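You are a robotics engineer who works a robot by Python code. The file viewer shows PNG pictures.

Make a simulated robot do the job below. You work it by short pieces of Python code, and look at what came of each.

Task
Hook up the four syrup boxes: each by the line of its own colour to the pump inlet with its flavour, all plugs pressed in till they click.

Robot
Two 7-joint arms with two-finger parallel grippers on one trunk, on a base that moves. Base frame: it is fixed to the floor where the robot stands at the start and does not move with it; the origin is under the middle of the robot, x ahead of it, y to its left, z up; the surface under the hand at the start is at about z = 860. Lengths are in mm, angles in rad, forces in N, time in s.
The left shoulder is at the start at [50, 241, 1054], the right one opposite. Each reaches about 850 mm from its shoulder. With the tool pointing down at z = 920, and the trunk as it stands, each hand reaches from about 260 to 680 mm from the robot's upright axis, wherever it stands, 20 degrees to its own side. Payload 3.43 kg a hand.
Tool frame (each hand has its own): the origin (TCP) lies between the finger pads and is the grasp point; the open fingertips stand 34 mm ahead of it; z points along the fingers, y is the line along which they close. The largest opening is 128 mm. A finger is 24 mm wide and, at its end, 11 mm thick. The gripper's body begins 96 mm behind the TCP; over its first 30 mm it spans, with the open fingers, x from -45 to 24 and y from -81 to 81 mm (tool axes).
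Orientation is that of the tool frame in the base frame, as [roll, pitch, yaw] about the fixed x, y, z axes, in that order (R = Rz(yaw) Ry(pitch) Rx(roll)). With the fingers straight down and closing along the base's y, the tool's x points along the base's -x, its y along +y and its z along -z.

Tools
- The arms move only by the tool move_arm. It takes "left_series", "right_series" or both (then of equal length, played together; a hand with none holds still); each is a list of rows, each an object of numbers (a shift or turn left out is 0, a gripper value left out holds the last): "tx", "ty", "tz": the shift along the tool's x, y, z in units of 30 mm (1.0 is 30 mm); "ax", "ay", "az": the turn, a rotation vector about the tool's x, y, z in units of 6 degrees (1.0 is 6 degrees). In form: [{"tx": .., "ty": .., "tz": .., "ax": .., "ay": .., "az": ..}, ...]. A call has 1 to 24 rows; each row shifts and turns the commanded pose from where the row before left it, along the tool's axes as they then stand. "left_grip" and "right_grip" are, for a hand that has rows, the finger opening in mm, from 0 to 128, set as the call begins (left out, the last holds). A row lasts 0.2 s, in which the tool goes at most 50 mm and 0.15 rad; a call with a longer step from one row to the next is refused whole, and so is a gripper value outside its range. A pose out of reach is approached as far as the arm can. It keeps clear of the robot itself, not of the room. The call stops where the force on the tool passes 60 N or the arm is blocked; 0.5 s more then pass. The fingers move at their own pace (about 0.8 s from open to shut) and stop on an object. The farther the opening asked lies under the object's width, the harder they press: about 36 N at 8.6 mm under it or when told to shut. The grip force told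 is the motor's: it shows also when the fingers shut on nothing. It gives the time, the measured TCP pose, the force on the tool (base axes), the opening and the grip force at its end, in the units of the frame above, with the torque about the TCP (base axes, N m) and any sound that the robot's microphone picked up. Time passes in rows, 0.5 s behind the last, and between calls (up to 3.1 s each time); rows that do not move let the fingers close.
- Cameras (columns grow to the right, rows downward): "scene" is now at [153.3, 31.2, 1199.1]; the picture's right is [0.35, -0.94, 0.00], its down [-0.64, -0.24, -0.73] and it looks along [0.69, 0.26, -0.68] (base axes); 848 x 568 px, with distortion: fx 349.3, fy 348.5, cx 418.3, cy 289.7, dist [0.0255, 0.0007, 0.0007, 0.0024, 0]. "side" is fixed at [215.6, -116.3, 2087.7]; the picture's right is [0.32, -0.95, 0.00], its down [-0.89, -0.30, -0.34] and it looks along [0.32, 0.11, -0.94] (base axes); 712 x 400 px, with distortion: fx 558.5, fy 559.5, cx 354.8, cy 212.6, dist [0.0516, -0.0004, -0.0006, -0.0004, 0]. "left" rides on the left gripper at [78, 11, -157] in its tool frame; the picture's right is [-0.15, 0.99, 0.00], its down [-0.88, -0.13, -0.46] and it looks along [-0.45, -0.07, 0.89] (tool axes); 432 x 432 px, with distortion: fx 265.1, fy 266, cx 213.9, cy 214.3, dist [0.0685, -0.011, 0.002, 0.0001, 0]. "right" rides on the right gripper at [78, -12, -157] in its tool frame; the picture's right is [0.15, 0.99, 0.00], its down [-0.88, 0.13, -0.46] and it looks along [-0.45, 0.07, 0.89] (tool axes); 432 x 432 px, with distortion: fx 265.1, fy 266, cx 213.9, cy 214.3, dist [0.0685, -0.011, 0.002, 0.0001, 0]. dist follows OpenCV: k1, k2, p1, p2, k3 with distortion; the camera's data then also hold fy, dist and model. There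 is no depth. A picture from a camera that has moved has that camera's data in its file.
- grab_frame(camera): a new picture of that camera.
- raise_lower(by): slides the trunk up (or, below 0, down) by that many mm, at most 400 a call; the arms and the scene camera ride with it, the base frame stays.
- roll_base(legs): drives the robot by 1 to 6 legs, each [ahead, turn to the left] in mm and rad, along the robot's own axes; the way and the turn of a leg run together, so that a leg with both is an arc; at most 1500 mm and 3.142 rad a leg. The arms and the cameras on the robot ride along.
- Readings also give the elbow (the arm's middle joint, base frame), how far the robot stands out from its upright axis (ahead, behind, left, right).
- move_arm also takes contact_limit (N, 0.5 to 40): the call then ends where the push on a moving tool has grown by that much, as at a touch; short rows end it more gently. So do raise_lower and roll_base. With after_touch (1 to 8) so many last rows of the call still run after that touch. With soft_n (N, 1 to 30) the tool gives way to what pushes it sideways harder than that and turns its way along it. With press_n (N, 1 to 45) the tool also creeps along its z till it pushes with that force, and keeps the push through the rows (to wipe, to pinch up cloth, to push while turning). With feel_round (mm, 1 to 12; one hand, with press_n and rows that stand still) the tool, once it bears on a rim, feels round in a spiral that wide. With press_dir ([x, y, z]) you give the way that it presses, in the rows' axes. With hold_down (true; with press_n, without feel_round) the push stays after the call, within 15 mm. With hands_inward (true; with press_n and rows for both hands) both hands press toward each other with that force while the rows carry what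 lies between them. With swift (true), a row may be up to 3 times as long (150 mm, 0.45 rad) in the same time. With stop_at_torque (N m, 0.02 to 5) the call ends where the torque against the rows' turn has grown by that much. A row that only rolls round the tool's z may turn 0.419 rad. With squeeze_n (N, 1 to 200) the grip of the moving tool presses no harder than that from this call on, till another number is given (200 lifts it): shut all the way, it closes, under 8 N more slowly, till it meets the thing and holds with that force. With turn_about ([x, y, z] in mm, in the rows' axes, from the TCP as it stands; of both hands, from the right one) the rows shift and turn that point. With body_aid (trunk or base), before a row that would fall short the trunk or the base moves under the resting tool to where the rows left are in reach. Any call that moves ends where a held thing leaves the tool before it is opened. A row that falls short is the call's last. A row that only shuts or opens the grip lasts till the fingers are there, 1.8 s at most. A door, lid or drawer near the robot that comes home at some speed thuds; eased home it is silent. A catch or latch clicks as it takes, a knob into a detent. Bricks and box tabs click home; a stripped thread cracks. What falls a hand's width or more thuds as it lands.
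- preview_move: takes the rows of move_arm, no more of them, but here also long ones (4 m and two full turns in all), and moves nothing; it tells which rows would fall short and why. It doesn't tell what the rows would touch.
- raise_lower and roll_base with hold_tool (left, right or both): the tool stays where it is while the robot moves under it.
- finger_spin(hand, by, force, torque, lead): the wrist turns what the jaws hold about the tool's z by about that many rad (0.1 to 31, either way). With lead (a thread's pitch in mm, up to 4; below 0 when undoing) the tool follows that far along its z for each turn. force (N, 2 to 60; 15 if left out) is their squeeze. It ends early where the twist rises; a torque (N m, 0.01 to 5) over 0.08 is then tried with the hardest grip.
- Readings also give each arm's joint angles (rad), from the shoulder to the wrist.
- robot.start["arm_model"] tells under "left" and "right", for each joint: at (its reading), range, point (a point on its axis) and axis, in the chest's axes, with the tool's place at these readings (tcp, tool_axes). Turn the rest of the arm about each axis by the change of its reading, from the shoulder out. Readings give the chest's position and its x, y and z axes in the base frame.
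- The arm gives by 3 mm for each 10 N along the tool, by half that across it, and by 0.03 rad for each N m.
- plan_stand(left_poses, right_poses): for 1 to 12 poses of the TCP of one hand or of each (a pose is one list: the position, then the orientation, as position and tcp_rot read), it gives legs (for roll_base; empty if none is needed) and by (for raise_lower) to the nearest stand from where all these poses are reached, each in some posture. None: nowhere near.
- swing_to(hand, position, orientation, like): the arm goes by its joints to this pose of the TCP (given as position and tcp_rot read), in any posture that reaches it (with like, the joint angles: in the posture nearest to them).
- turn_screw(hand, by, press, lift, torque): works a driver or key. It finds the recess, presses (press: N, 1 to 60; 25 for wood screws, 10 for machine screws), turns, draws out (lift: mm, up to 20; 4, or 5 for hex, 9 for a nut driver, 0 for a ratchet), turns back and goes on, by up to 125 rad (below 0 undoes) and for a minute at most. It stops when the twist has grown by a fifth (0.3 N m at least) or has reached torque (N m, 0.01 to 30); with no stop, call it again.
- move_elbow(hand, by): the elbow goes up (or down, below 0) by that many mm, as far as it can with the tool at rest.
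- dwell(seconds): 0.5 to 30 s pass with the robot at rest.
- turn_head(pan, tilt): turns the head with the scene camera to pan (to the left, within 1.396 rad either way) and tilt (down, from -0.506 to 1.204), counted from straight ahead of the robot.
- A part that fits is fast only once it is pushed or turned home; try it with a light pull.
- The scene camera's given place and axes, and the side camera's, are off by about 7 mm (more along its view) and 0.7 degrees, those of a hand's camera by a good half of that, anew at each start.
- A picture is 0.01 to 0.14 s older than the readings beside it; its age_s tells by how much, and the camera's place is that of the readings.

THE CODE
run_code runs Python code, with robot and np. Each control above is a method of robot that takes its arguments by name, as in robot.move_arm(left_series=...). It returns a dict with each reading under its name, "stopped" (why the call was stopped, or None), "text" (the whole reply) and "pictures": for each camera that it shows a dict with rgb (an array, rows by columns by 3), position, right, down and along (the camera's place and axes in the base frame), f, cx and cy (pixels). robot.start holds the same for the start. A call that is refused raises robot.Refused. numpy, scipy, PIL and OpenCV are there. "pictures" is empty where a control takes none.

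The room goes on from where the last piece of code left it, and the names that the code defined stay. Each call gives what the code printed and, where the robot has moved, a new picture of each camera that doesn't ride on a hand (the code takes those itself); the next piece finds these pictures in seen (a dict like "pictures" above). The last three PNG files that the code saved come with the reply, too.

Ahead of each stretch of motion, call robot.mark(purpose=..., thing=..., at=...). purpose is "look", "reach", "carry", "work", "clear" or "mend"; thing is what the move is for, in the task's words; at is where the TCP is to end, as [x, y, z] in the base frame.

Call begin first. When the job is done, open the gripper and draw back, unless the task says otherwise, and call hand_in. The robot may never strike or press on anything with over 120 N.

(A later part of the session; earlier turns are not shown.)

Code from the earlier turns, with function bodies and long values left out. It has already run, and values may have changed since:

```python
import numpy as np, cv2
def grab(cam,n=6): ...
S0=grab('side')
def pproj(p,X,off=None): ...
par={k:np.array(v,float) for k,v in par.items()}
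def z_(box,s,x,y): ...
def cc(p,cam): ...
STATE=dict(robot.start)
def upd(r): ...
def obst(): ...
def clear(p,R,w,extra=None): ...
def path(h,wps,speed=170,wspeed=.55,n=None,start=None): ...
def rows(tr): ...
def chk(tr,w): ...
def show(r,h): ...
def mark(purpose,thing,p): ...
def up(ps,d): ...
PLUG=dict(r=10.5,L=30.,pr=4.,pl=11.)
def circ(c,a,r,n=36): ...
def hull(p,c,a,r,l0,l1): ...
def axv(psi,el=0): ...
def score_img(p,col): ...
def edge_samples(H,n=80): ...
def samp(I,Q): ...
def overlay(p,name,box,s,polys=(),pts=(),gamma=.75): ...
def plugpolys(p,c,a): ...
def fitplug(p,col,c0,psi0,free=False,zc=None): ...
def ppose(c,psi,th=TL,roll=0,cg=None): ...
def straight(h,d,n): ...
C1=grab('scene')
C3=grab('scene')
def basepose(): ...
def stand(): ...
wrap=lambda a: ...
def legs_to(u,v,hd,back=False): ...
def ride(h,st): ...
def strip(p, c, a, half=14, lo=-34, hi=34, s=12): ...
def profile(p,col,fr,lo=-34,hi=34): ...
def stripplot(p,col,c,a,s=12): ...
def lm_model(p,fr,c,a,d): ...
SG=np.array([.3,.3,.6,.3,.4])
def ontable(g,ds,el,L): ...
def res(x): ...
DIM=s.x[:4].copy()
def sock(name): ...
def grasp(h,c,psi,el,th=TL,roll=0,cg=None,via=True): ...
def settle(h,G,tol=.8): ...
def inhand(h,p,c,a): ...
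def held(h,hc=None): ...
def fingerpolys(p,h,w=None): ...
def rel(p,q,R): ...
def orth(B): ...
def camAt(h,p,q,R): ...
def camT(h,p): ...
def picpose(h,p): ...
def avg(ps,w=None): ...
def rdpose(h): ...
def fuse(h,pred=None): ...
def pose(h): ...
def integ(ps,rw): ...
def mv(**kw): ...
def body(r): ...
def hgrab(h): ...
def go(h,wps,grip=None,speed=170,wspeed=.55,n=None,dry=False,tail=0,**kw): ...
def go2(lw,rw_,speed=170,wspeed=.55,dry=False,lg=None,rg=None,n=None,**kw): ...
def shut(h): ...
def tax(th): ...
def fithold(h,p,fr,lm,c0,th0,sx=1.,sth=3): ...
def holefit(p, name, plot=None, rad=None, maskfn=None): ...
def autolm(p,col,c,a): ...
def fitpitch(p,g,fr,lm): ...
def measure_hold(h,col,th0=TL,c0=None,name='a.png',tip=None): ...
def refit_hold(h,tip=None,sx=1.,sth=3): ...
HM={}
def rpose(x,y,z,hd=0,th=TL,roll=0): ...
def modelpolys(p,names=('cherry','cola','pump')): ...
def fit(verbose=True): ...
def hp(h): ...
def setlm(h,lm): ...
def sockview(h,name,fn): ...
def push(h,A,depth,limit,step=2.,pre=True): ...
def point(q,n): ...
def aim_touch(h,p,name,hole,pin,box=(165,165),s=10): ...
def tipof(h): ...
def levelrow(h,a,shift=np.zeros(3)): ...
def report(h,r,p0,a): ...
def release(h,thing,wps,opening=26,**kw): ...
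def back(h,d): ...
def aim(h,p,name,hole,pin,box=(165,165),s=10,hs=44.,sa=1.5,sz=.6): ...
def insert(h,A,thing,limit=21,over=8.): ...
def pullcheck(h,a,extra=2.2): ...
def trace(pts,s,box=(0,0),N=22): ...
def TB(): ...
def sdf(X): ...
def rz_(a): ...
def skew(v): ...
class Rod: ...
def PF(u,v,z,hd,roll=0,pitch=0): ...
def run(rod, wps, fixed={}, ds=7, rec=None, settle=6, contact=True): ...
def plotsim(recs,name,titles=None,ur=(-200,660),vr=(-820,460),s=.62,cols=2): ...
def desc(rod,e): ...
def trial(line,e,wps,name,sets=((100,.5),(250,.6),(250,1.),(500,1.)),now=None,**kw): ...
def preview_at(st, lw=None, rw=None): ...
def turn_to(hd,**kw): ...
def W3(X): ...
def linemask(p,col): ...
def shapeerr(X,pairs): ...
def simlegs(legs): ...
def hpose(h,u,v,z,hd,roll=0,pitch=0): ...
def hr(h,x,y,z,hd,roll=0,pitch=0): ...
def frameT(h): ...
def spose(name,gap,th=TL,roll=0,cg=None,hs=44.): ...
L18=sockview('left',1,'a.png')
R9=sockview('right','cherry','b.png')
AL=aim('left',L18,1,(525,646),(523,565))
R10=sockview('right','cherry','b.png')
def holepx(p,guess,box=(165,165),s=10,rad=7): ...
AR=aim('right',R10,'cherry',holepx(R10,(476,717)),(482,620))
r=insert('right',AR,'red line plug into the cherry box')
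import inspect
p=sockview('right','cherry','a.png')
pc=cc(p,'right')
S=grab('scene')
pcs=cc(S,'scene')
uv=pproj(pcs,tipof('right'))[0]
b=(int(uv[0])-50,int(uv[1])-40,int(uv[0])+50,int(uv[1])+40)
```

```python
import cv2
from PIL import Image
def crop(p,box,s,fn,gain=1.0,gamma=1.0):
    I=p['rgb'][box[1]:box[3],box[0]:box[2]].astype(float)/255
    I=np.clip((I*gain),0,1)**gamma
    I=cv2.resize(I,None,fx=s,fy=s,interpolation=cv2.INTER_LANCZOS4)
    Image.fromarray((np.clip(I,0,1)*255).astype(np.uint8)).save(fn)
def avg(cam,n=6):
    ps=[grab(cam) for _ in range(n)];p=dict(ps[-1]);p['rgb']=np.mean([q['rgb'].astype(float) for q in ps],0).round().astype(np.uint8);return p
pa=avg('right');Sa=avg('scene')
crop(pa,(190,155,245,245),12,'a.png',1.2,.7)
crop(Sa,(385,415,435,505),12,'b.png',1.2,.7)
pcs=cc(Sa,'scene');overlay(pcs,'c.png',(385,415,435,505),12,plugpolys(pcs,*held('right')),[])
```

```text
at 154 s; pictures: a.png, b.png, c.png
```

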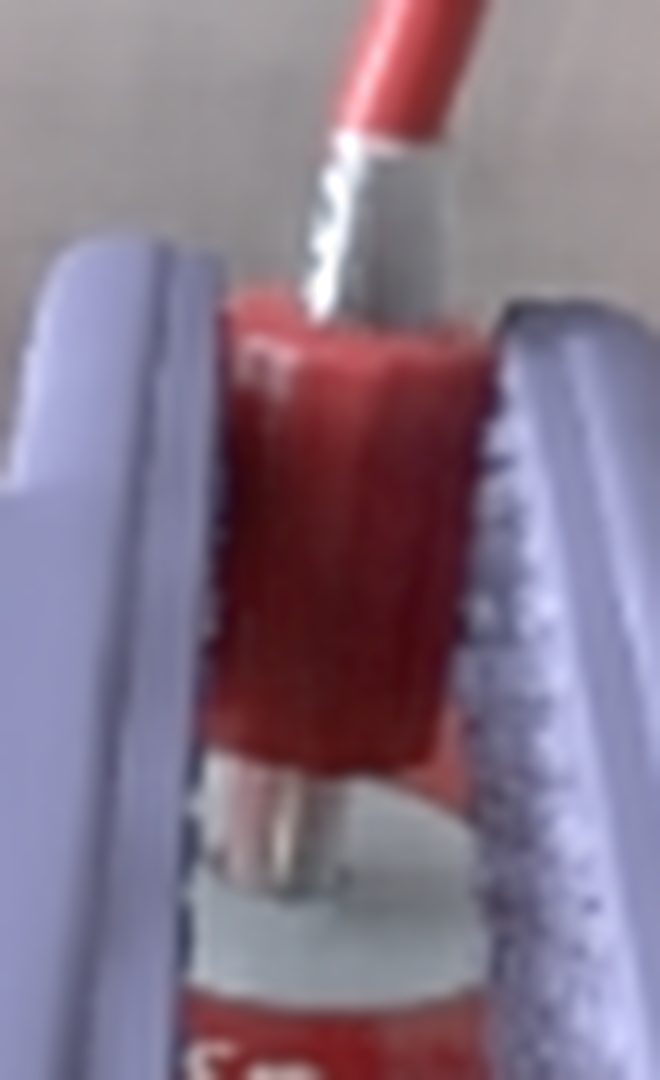

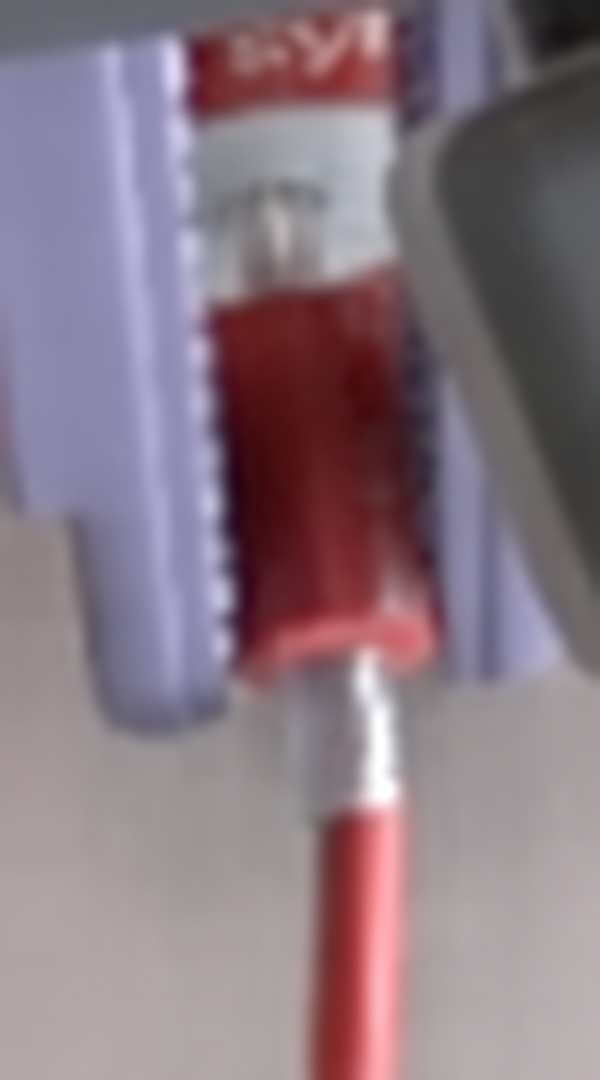

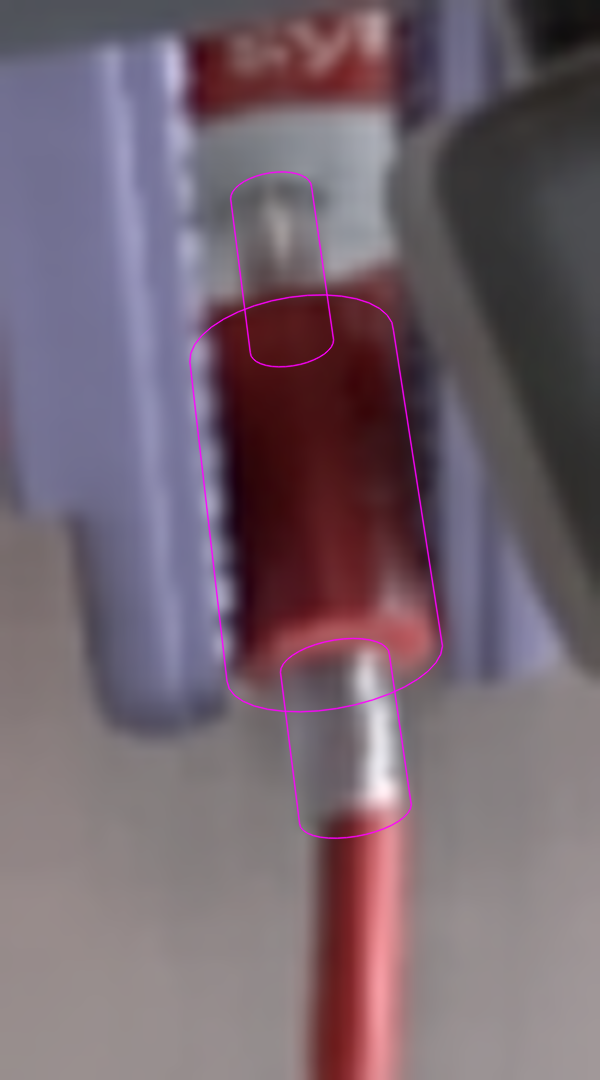

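```python
print(r['text'][:2500])
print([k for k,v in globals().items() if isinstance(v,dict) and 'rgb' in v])
crop(HM['right'][0],(190,155,245,245),12,'a.png',1.2,.7)
crop(HM['left'][0],(185,150,240,240),12,'b.png',1.2,.7)
print(HM['right'][2:],HM['left'][2:],DIM,SG,PLUG)
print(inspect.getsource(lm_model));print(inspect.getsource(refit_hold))
print(par)
```

```text
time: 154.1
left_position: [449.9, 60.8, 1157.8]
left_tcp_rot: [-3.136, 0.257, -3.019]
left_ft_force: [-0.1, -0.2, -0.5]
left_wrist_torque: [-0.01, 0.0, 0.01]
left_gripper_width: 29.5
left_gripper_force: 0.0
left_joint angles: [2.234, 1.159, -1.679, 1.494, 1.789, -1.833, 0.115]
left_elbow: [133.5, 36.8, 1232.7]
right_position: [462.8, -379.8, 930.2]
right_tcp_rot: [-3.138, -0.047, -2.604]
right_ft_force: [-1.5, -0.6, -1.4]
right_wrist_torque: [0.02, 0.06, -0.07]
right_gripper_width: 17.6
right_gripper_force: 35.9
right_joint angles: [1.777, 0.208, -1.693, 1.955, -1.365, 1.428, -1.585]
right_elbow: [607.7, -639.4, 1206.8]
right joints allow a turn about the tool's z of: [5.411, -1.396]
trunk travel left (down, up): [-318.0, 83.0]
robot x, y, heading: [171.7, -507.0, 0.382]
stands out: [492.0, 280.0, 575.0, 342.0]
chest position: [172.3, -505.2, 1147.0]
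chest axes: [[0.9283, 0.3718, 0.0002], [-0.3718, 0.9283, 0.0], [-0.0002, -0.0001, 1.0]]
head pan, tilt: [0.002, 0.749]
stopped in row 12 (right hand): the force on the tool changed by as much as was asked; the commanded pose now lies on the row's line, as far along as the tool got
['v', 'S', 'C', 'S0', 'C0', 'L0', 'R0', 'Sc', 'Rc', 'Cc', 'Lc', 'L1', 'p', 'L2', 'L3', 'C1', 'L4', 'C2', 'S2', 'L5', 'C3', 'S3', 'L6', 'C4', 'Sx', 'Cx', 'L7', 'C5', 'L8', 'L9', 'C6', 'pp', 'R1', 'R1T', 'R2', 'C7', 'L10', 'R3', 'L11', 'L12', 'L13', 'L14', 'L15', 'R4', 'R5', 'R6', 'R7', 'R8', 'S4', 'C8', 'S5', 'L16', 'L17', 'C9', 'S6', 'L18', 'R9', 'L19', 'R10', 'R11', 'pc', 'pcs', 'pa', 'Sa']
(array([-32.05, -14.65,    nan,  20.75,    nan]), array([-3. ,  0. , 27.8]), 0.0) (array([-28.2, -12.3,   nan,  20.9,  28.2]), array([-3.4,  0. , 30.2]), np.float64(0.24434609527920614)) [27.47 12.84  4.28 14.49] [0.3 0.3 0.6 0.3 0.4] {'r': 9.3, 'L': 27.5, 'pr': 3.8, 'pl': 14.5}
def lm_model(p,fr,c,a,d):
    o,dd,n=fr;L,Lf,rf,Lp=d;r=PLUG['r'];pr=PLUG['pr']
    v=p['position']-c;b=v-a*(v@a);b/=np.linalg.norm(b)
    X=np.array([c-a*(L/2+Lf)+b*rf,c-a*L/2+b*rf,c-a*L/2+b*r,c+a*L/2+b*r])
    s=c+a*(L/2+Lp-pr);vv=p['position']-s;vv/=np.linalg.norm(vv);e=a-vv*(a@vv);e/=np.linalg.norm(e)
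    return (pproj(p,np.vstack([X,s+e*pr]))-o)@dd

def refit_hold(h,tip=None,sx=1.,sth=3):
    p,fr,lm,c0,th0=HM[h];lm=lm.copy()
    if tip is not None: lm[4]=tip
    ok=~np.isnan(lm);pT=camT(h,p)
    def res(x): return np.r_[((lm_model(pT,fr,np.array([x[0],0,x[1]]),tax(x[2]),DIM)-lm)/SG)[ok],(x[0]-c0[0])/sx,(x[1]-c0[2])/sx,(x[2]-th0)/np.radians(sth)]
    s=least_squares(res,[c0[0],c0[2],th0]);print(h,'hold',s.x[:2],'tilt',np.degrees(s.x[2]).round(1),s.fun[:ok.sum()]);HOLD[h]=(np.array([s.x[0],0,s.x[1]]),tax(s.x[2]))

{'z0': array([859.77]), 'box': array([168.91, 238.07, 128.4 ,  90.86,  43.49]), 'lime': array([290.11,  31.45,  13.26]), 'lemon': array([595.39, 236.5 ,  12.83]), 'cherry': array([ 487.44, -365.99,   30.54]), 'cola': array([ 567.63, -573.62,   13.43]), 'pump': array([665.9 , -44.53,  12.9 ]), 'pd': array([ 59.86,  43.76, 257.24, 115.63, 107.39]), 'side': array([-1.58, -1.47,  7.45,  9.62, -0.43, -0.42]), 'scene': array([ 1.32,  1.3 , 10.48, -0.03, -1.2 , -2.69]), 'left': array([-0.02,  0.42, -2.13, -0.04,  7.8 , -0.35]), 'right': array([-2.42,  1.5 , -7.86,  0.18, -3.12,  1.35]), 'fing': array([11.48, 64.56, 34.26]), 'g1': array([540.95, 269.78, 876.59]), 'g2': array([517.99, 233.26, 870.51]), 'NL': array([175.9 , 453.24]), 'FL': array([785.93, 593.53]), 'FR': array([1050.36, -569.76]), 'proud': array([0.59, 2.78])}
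at 154 s; pictures: a.png, b.png
```

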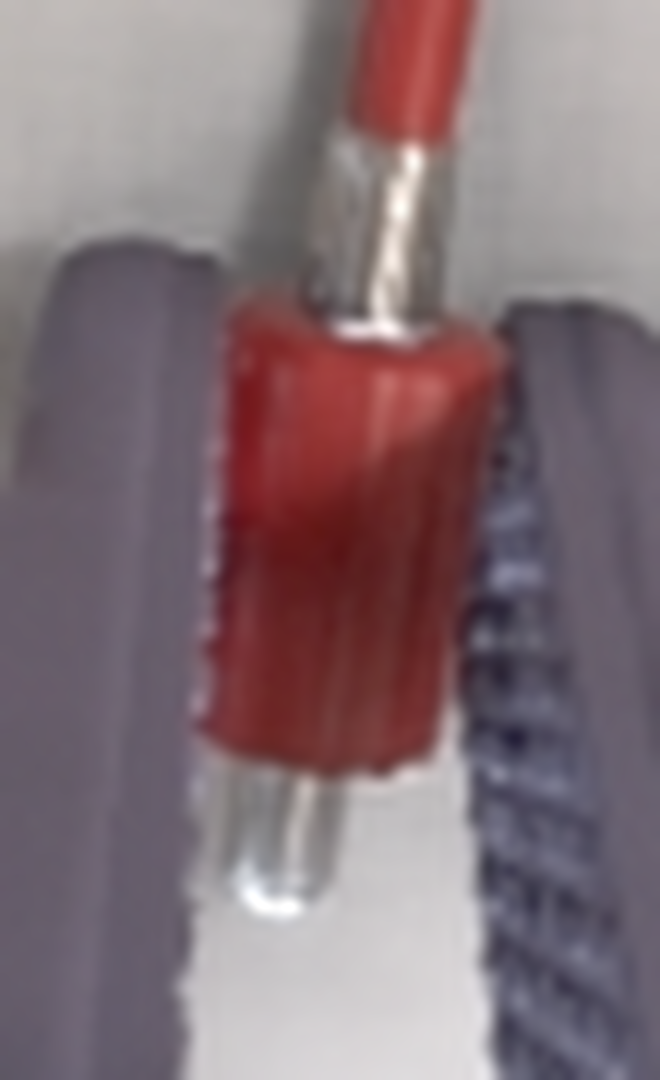

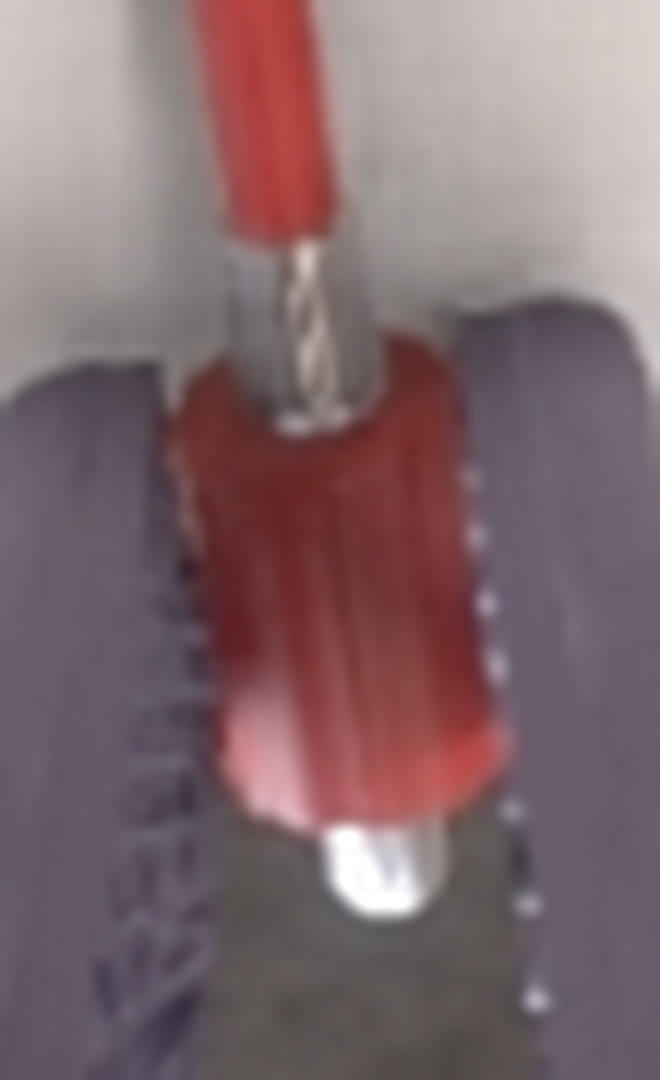

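```python
names=['L10','L11','L12','L13','L14','L15','L16','L17','L18','L19','R3','R4','R5','R6','R7','R8','R9','R10','R11','pa']
from PIL import ImageDraw
tiles=[]
for n in names:
    q=globals()[n];I=q['rgb'][160:250,180:255]
    I=cv2.resize((np.clip(I/255*1.15,0,1)**.75*255).astype(np.uint8),None,fx=4,fy=4,interpolation=cv2.INTER_LANCZOS4)
    im=Image.fromarray(I);ImageDraw.Draw(im).text((3,3),n,fill=(0,255,0));tiles.append(np.array(im))
Image.fromarray(np.vstack([np.hstack(tiles[i:i+5]) for i in range(0,20,5)])).save('a.png')
Image.fromarray(cv2.resize(Sa['rgb'],None,fx=1.6,fy=1.6,interpolation=cv2.INTER_LANCZOS4)).save('b.png')
Cs=grab('side');Image.fromarray(cv2.resize(Cs['rgb'],None,fx=2,fy=2,interpolation=cv2.INTER_LANCZOS4)).save('c.png')
```

```text
at 154 s; pictures: a.png, b.png, c.png
```

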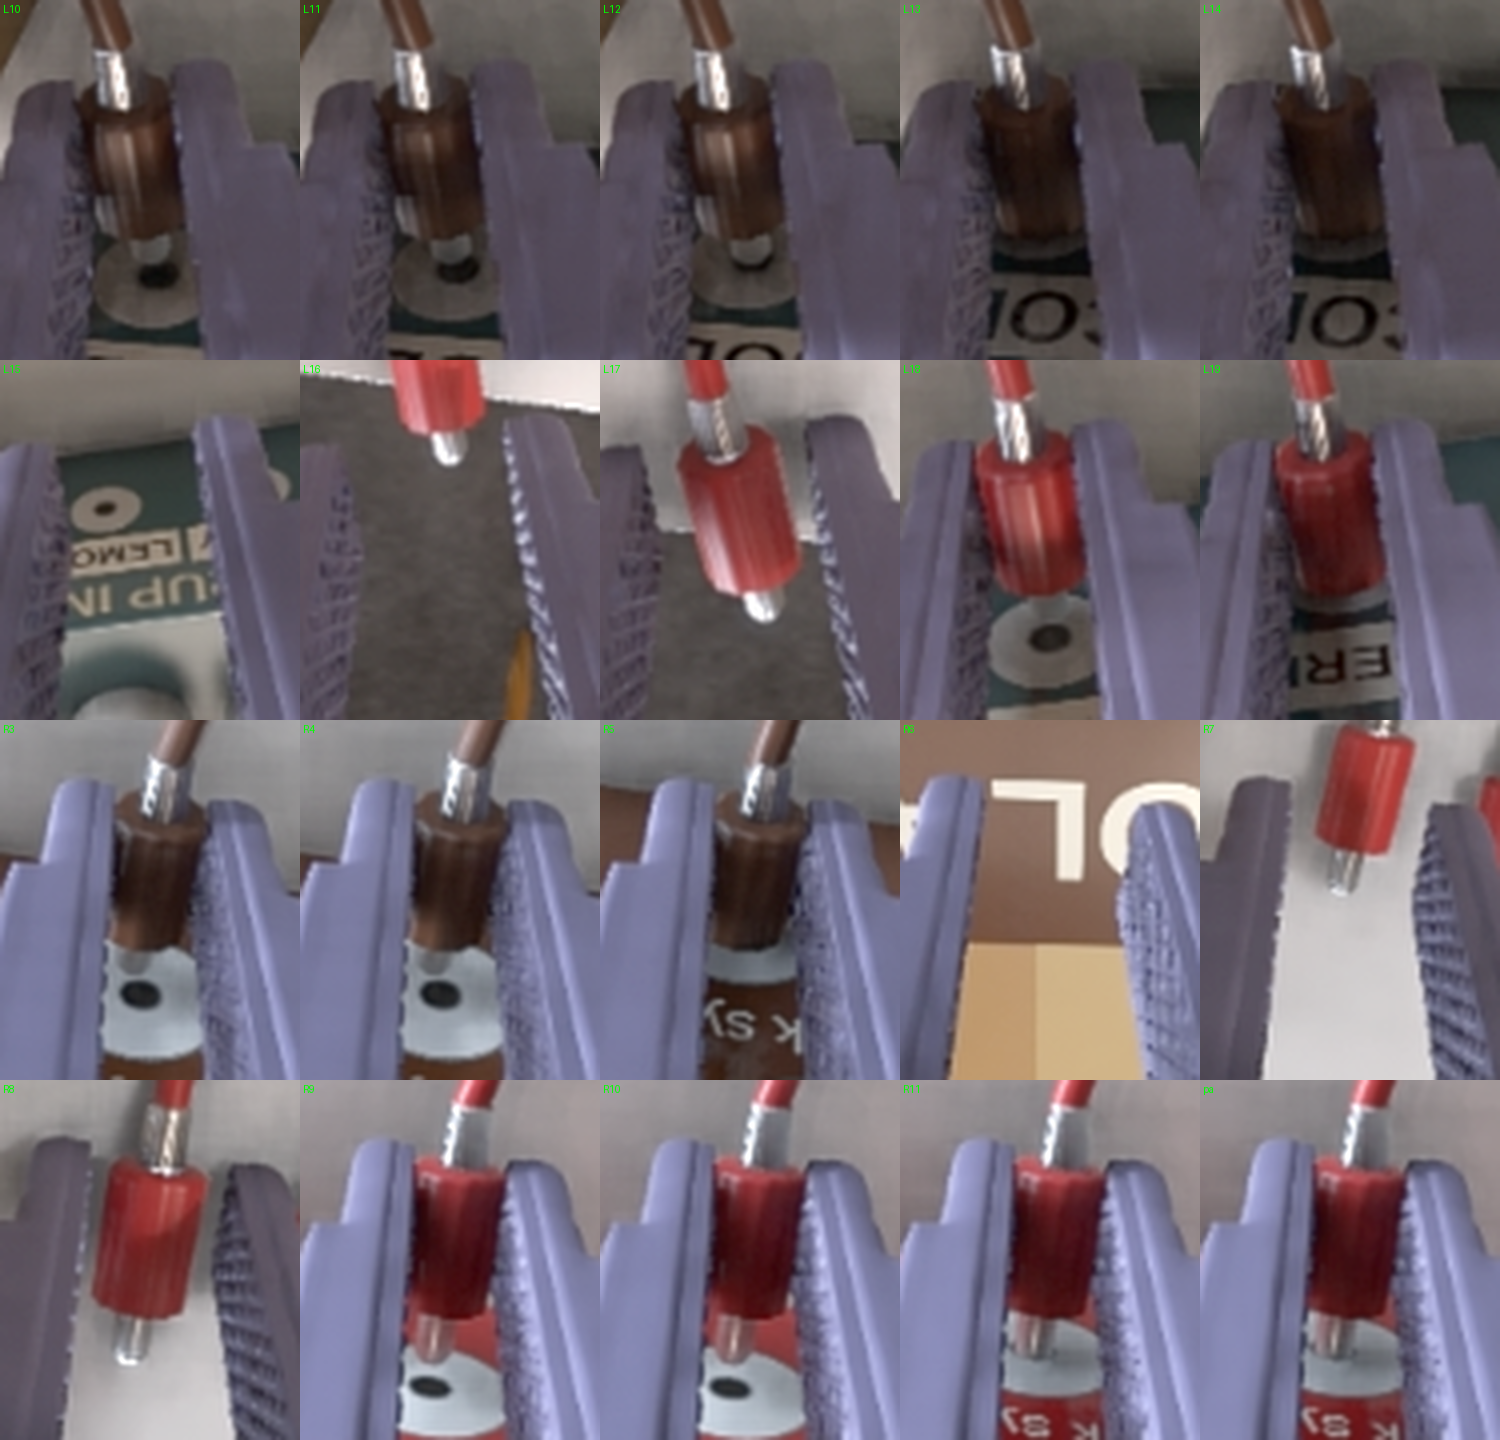

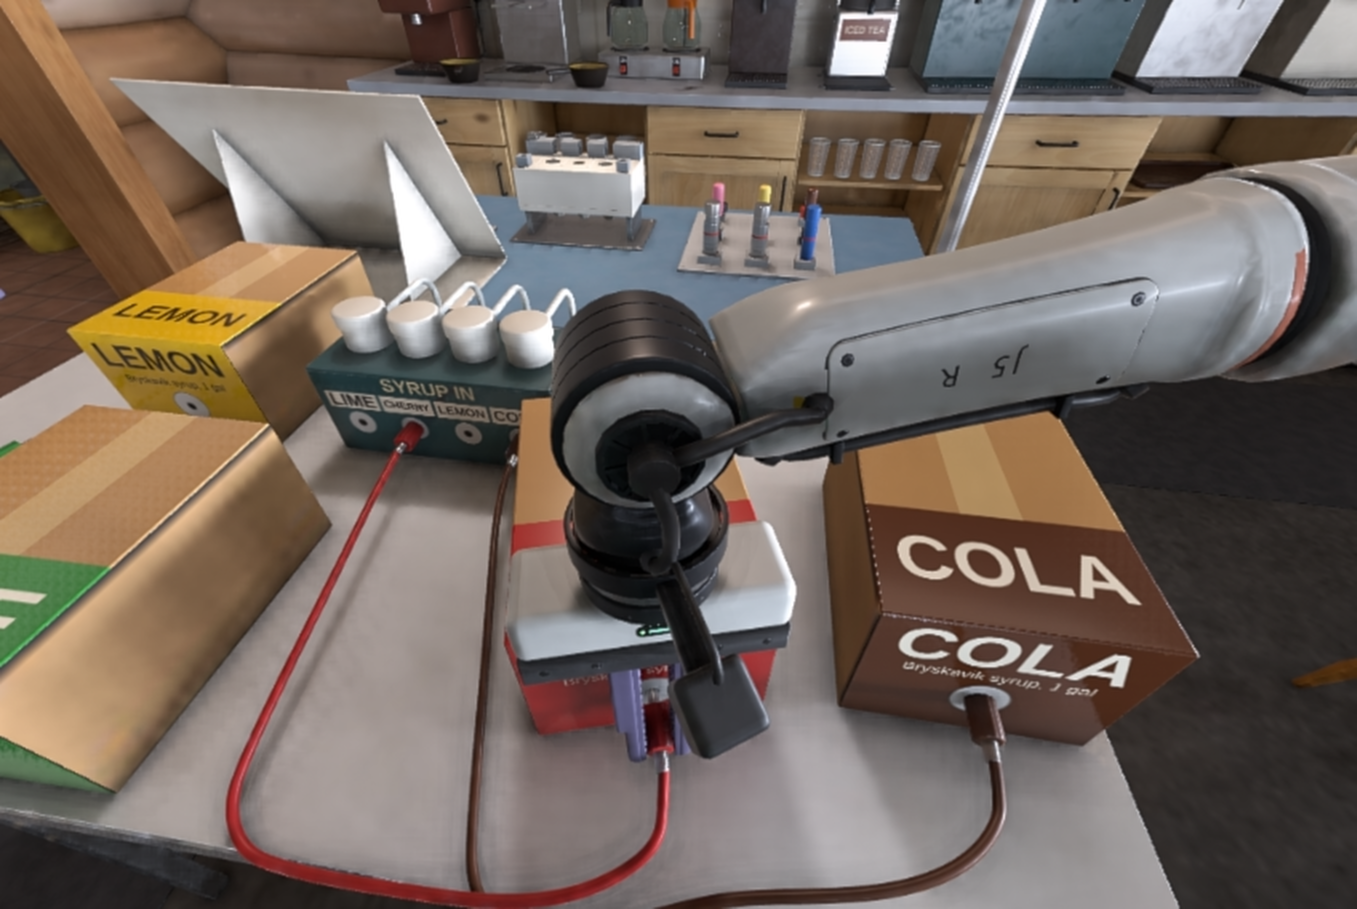

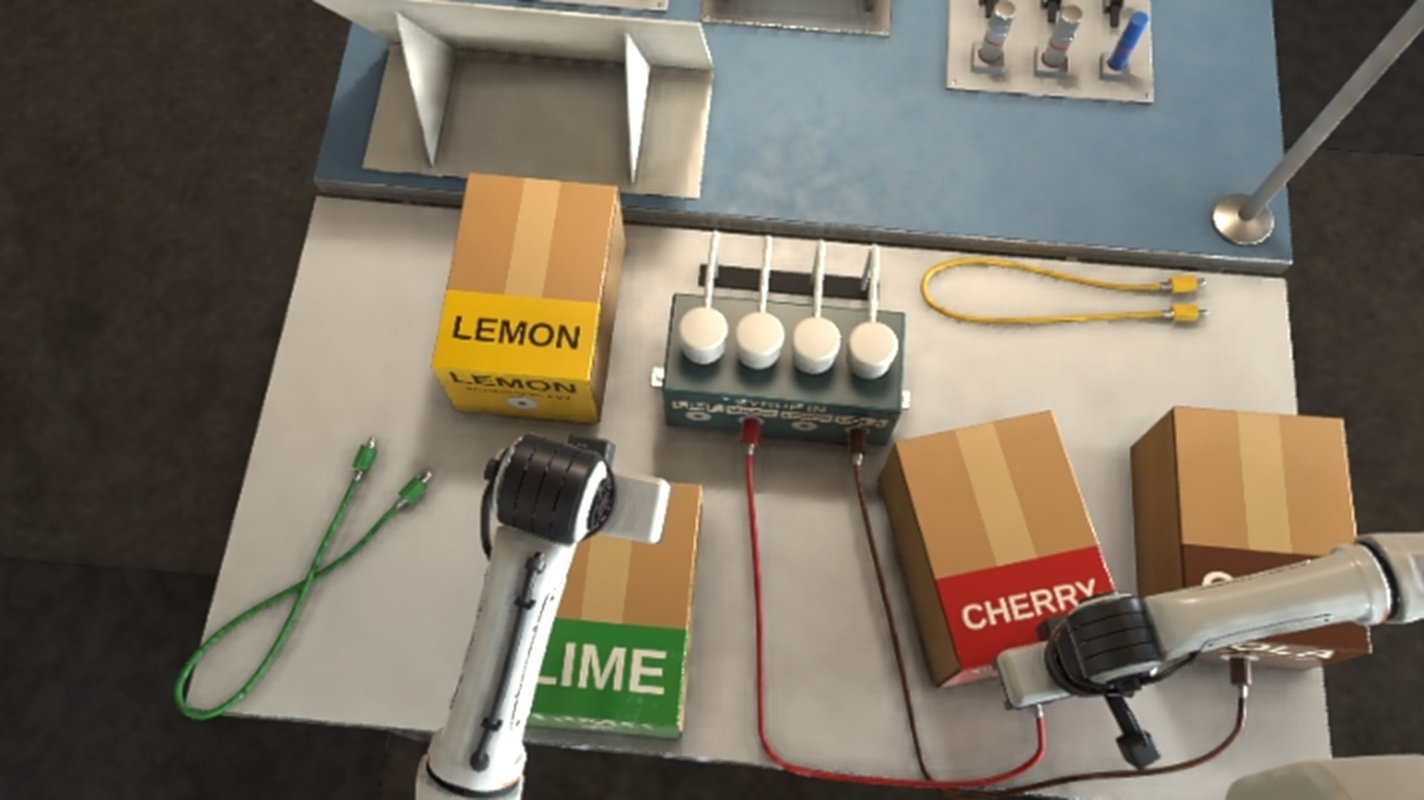

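```python
tiles=[]
for n in ['S0','S2','S3','S4','S5','S6']:
    I=globals()[n]['rgb'];im=Image.fromarray(I);ImageDraw.Draw(im).text((3,3),n,fill=(0,255,0));tiles.append(np.array(im))
Image.fromarray(np.vstack([np.hstack(tiles[i:i+2]) for i in range(0,6,2)])).save('a.png')
```

```text
at 154 s; pictures: a.png
```

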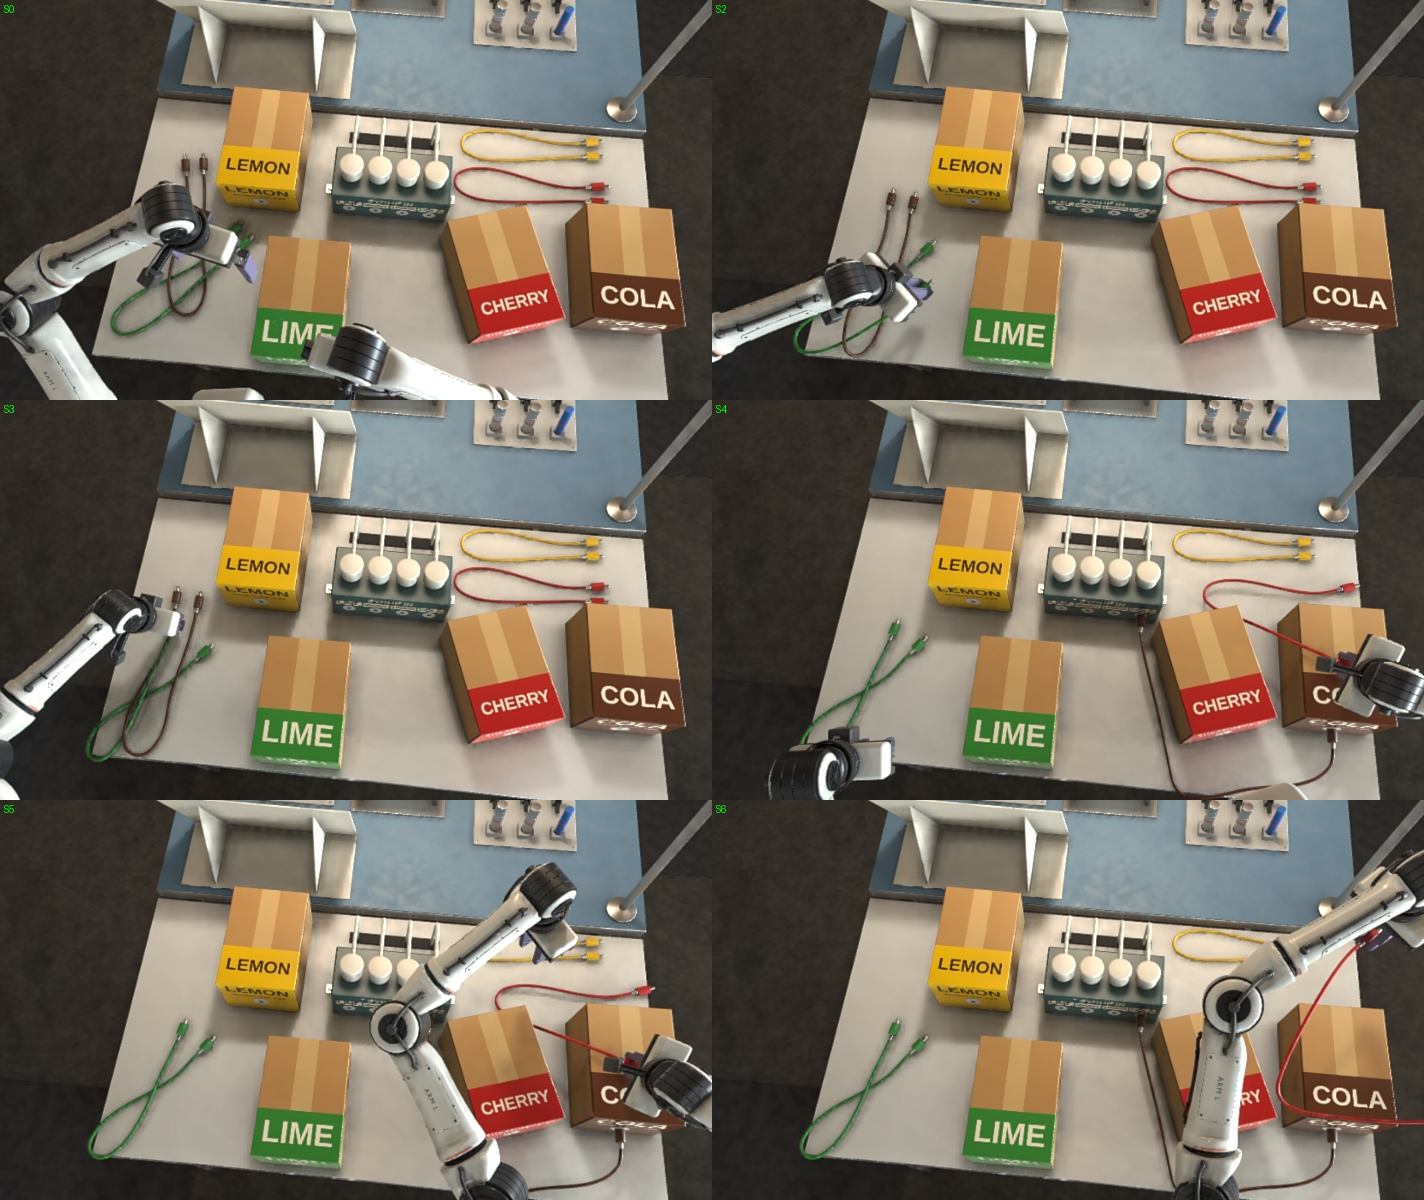

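```python
tiles=[]
for n in ['C0','C1','C3','C5','C8','C9']:
    I=globals()[n]['rgb'];im=Image.fromarray(I);ImageDraw.Draw(im).text((3,3),n,fill=(0,255,0));tiles.append(np.array(im))
Image.fromarray(np.vstack([np.hstack(tiles[i:i+2]) for i in range(0,6,2)])).save('a.png')
```

```text
at 154 s; pictures: a.png
```

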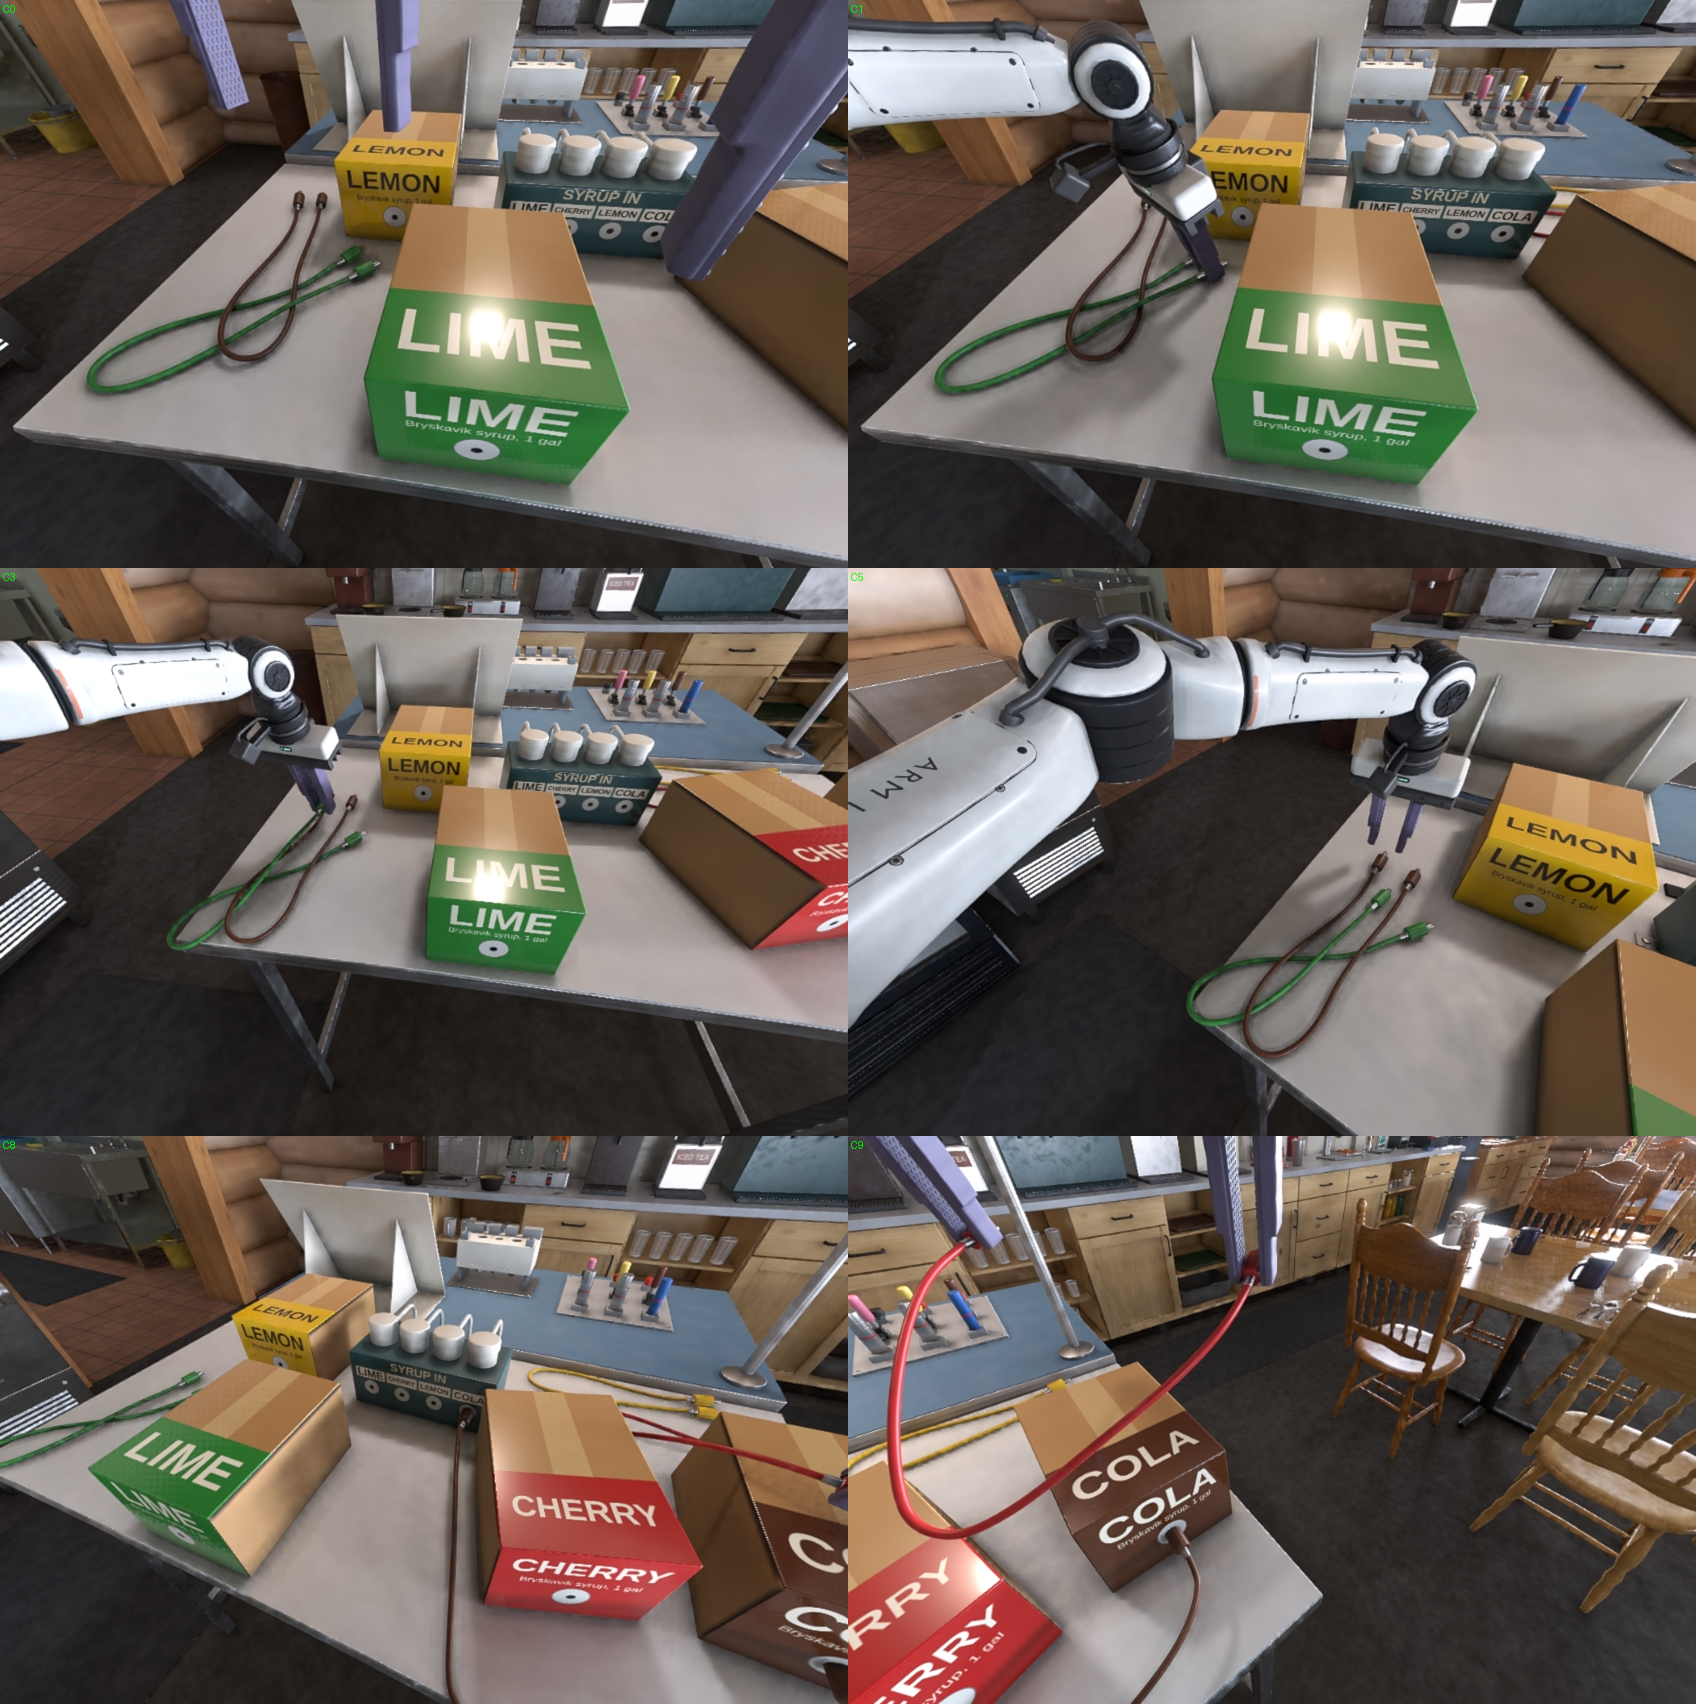

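```python
crop(C1,(270,130,410,300),6,'a.png',1.3,.65)
crop(C3,(250,140,360,260),8,'b.png',1.3,.65)
crop(S0,(160,200,280,300),9,'c.png',1.2,.7)
```

```text
at 154 s; pictures: a.png, b.png, c.png
```

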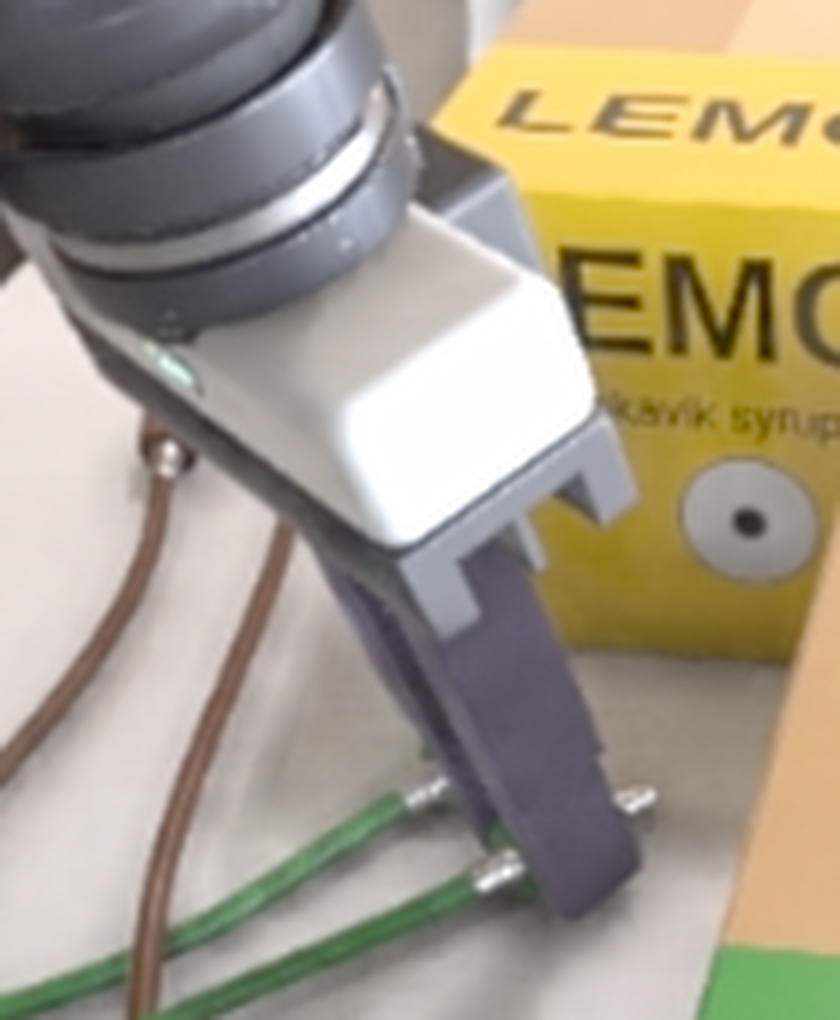

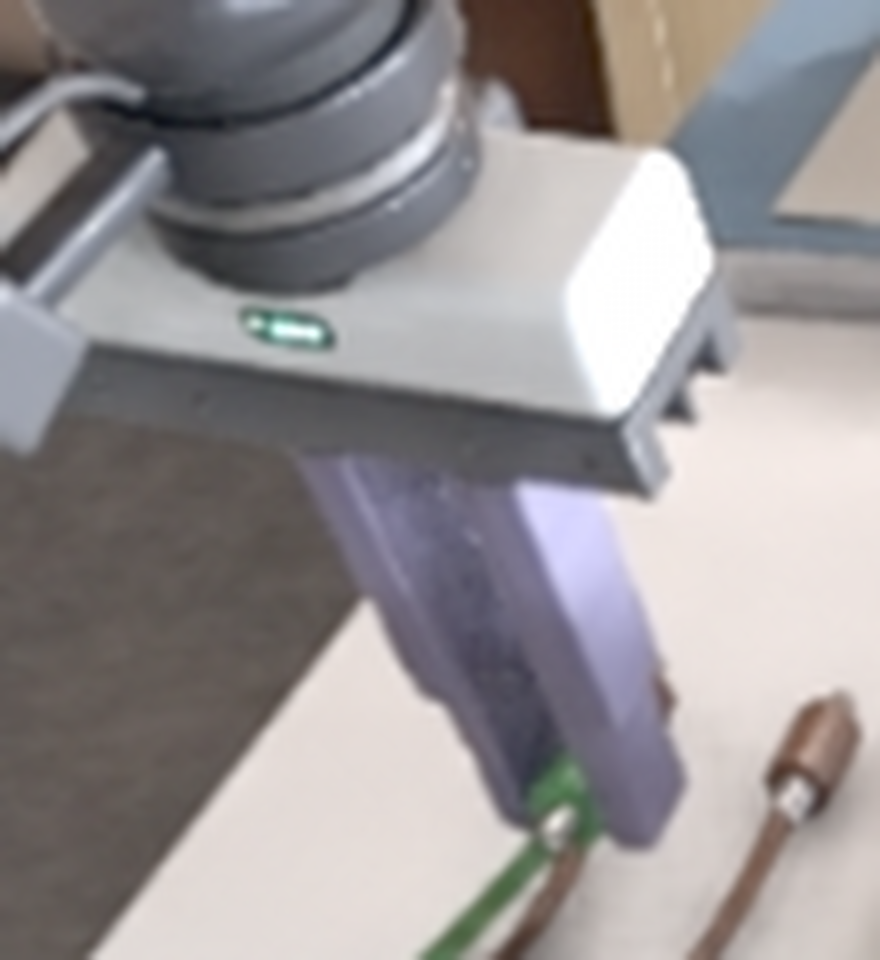

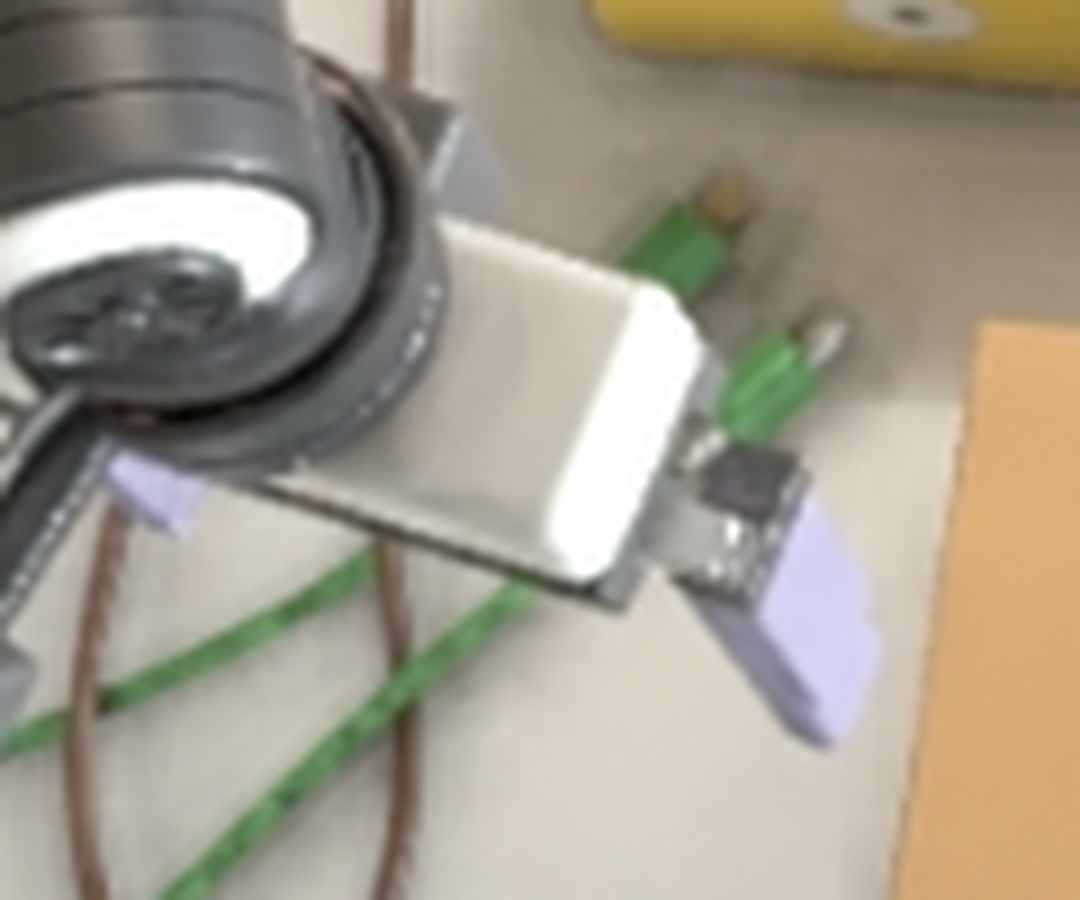

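```python
a=AR[2];p0=pose('right')[0]
mark('work','red line: plug into the cherry box',p0+a*11)
r=mv(right_series=levelrow('right',a));report('right',r,p0,a)
d=pose('right')[1].T@a
r=mv(right_series=[{'tx':0}]*3,press_n=24,press_dir=[float(x) for x in d],feel_round=2);report('right',r,p0,a)
R12=sockview('right','cherry','a.png')
```

```text
Traceback (most recent call last):
  File "code30", line 28, in mv
    for h in('left','right'): fuse(h,None if (r['stopped'] or 'press_n' in kw) and kw.get(h+'_series') else pred[h])
                              ~~~~^^^^^^^^^^^^^^^^^^^^^^^^^^^^^^^^^^^^^^^^^^^^^^^^^^^^^^^^^^^^^^^^^^^^^^^^^^^^^^^^^^
  File "code30", line 17, in fuse
    ps=[rdpose(h),picpose(h,robot.grab_frame(camera=h)['pictures'][h])];m=avg(ps)
                                                                          ~~~^^^^
  File "code76", line 11, in avg
    ps=[grab(cam) for _ in range(n)];p=dict(ps[-1]);p['rgb']=np.mean([q['rgb'].astype(float) for q in ps],0).round().astype(np.uint8);return p
        ~~~~^^^^^
  File "code3", line 5, in grab
    r=robot.grab_frame(camera=cam)
Refused: no such camera
at 155 s; pictures: scene, side
```

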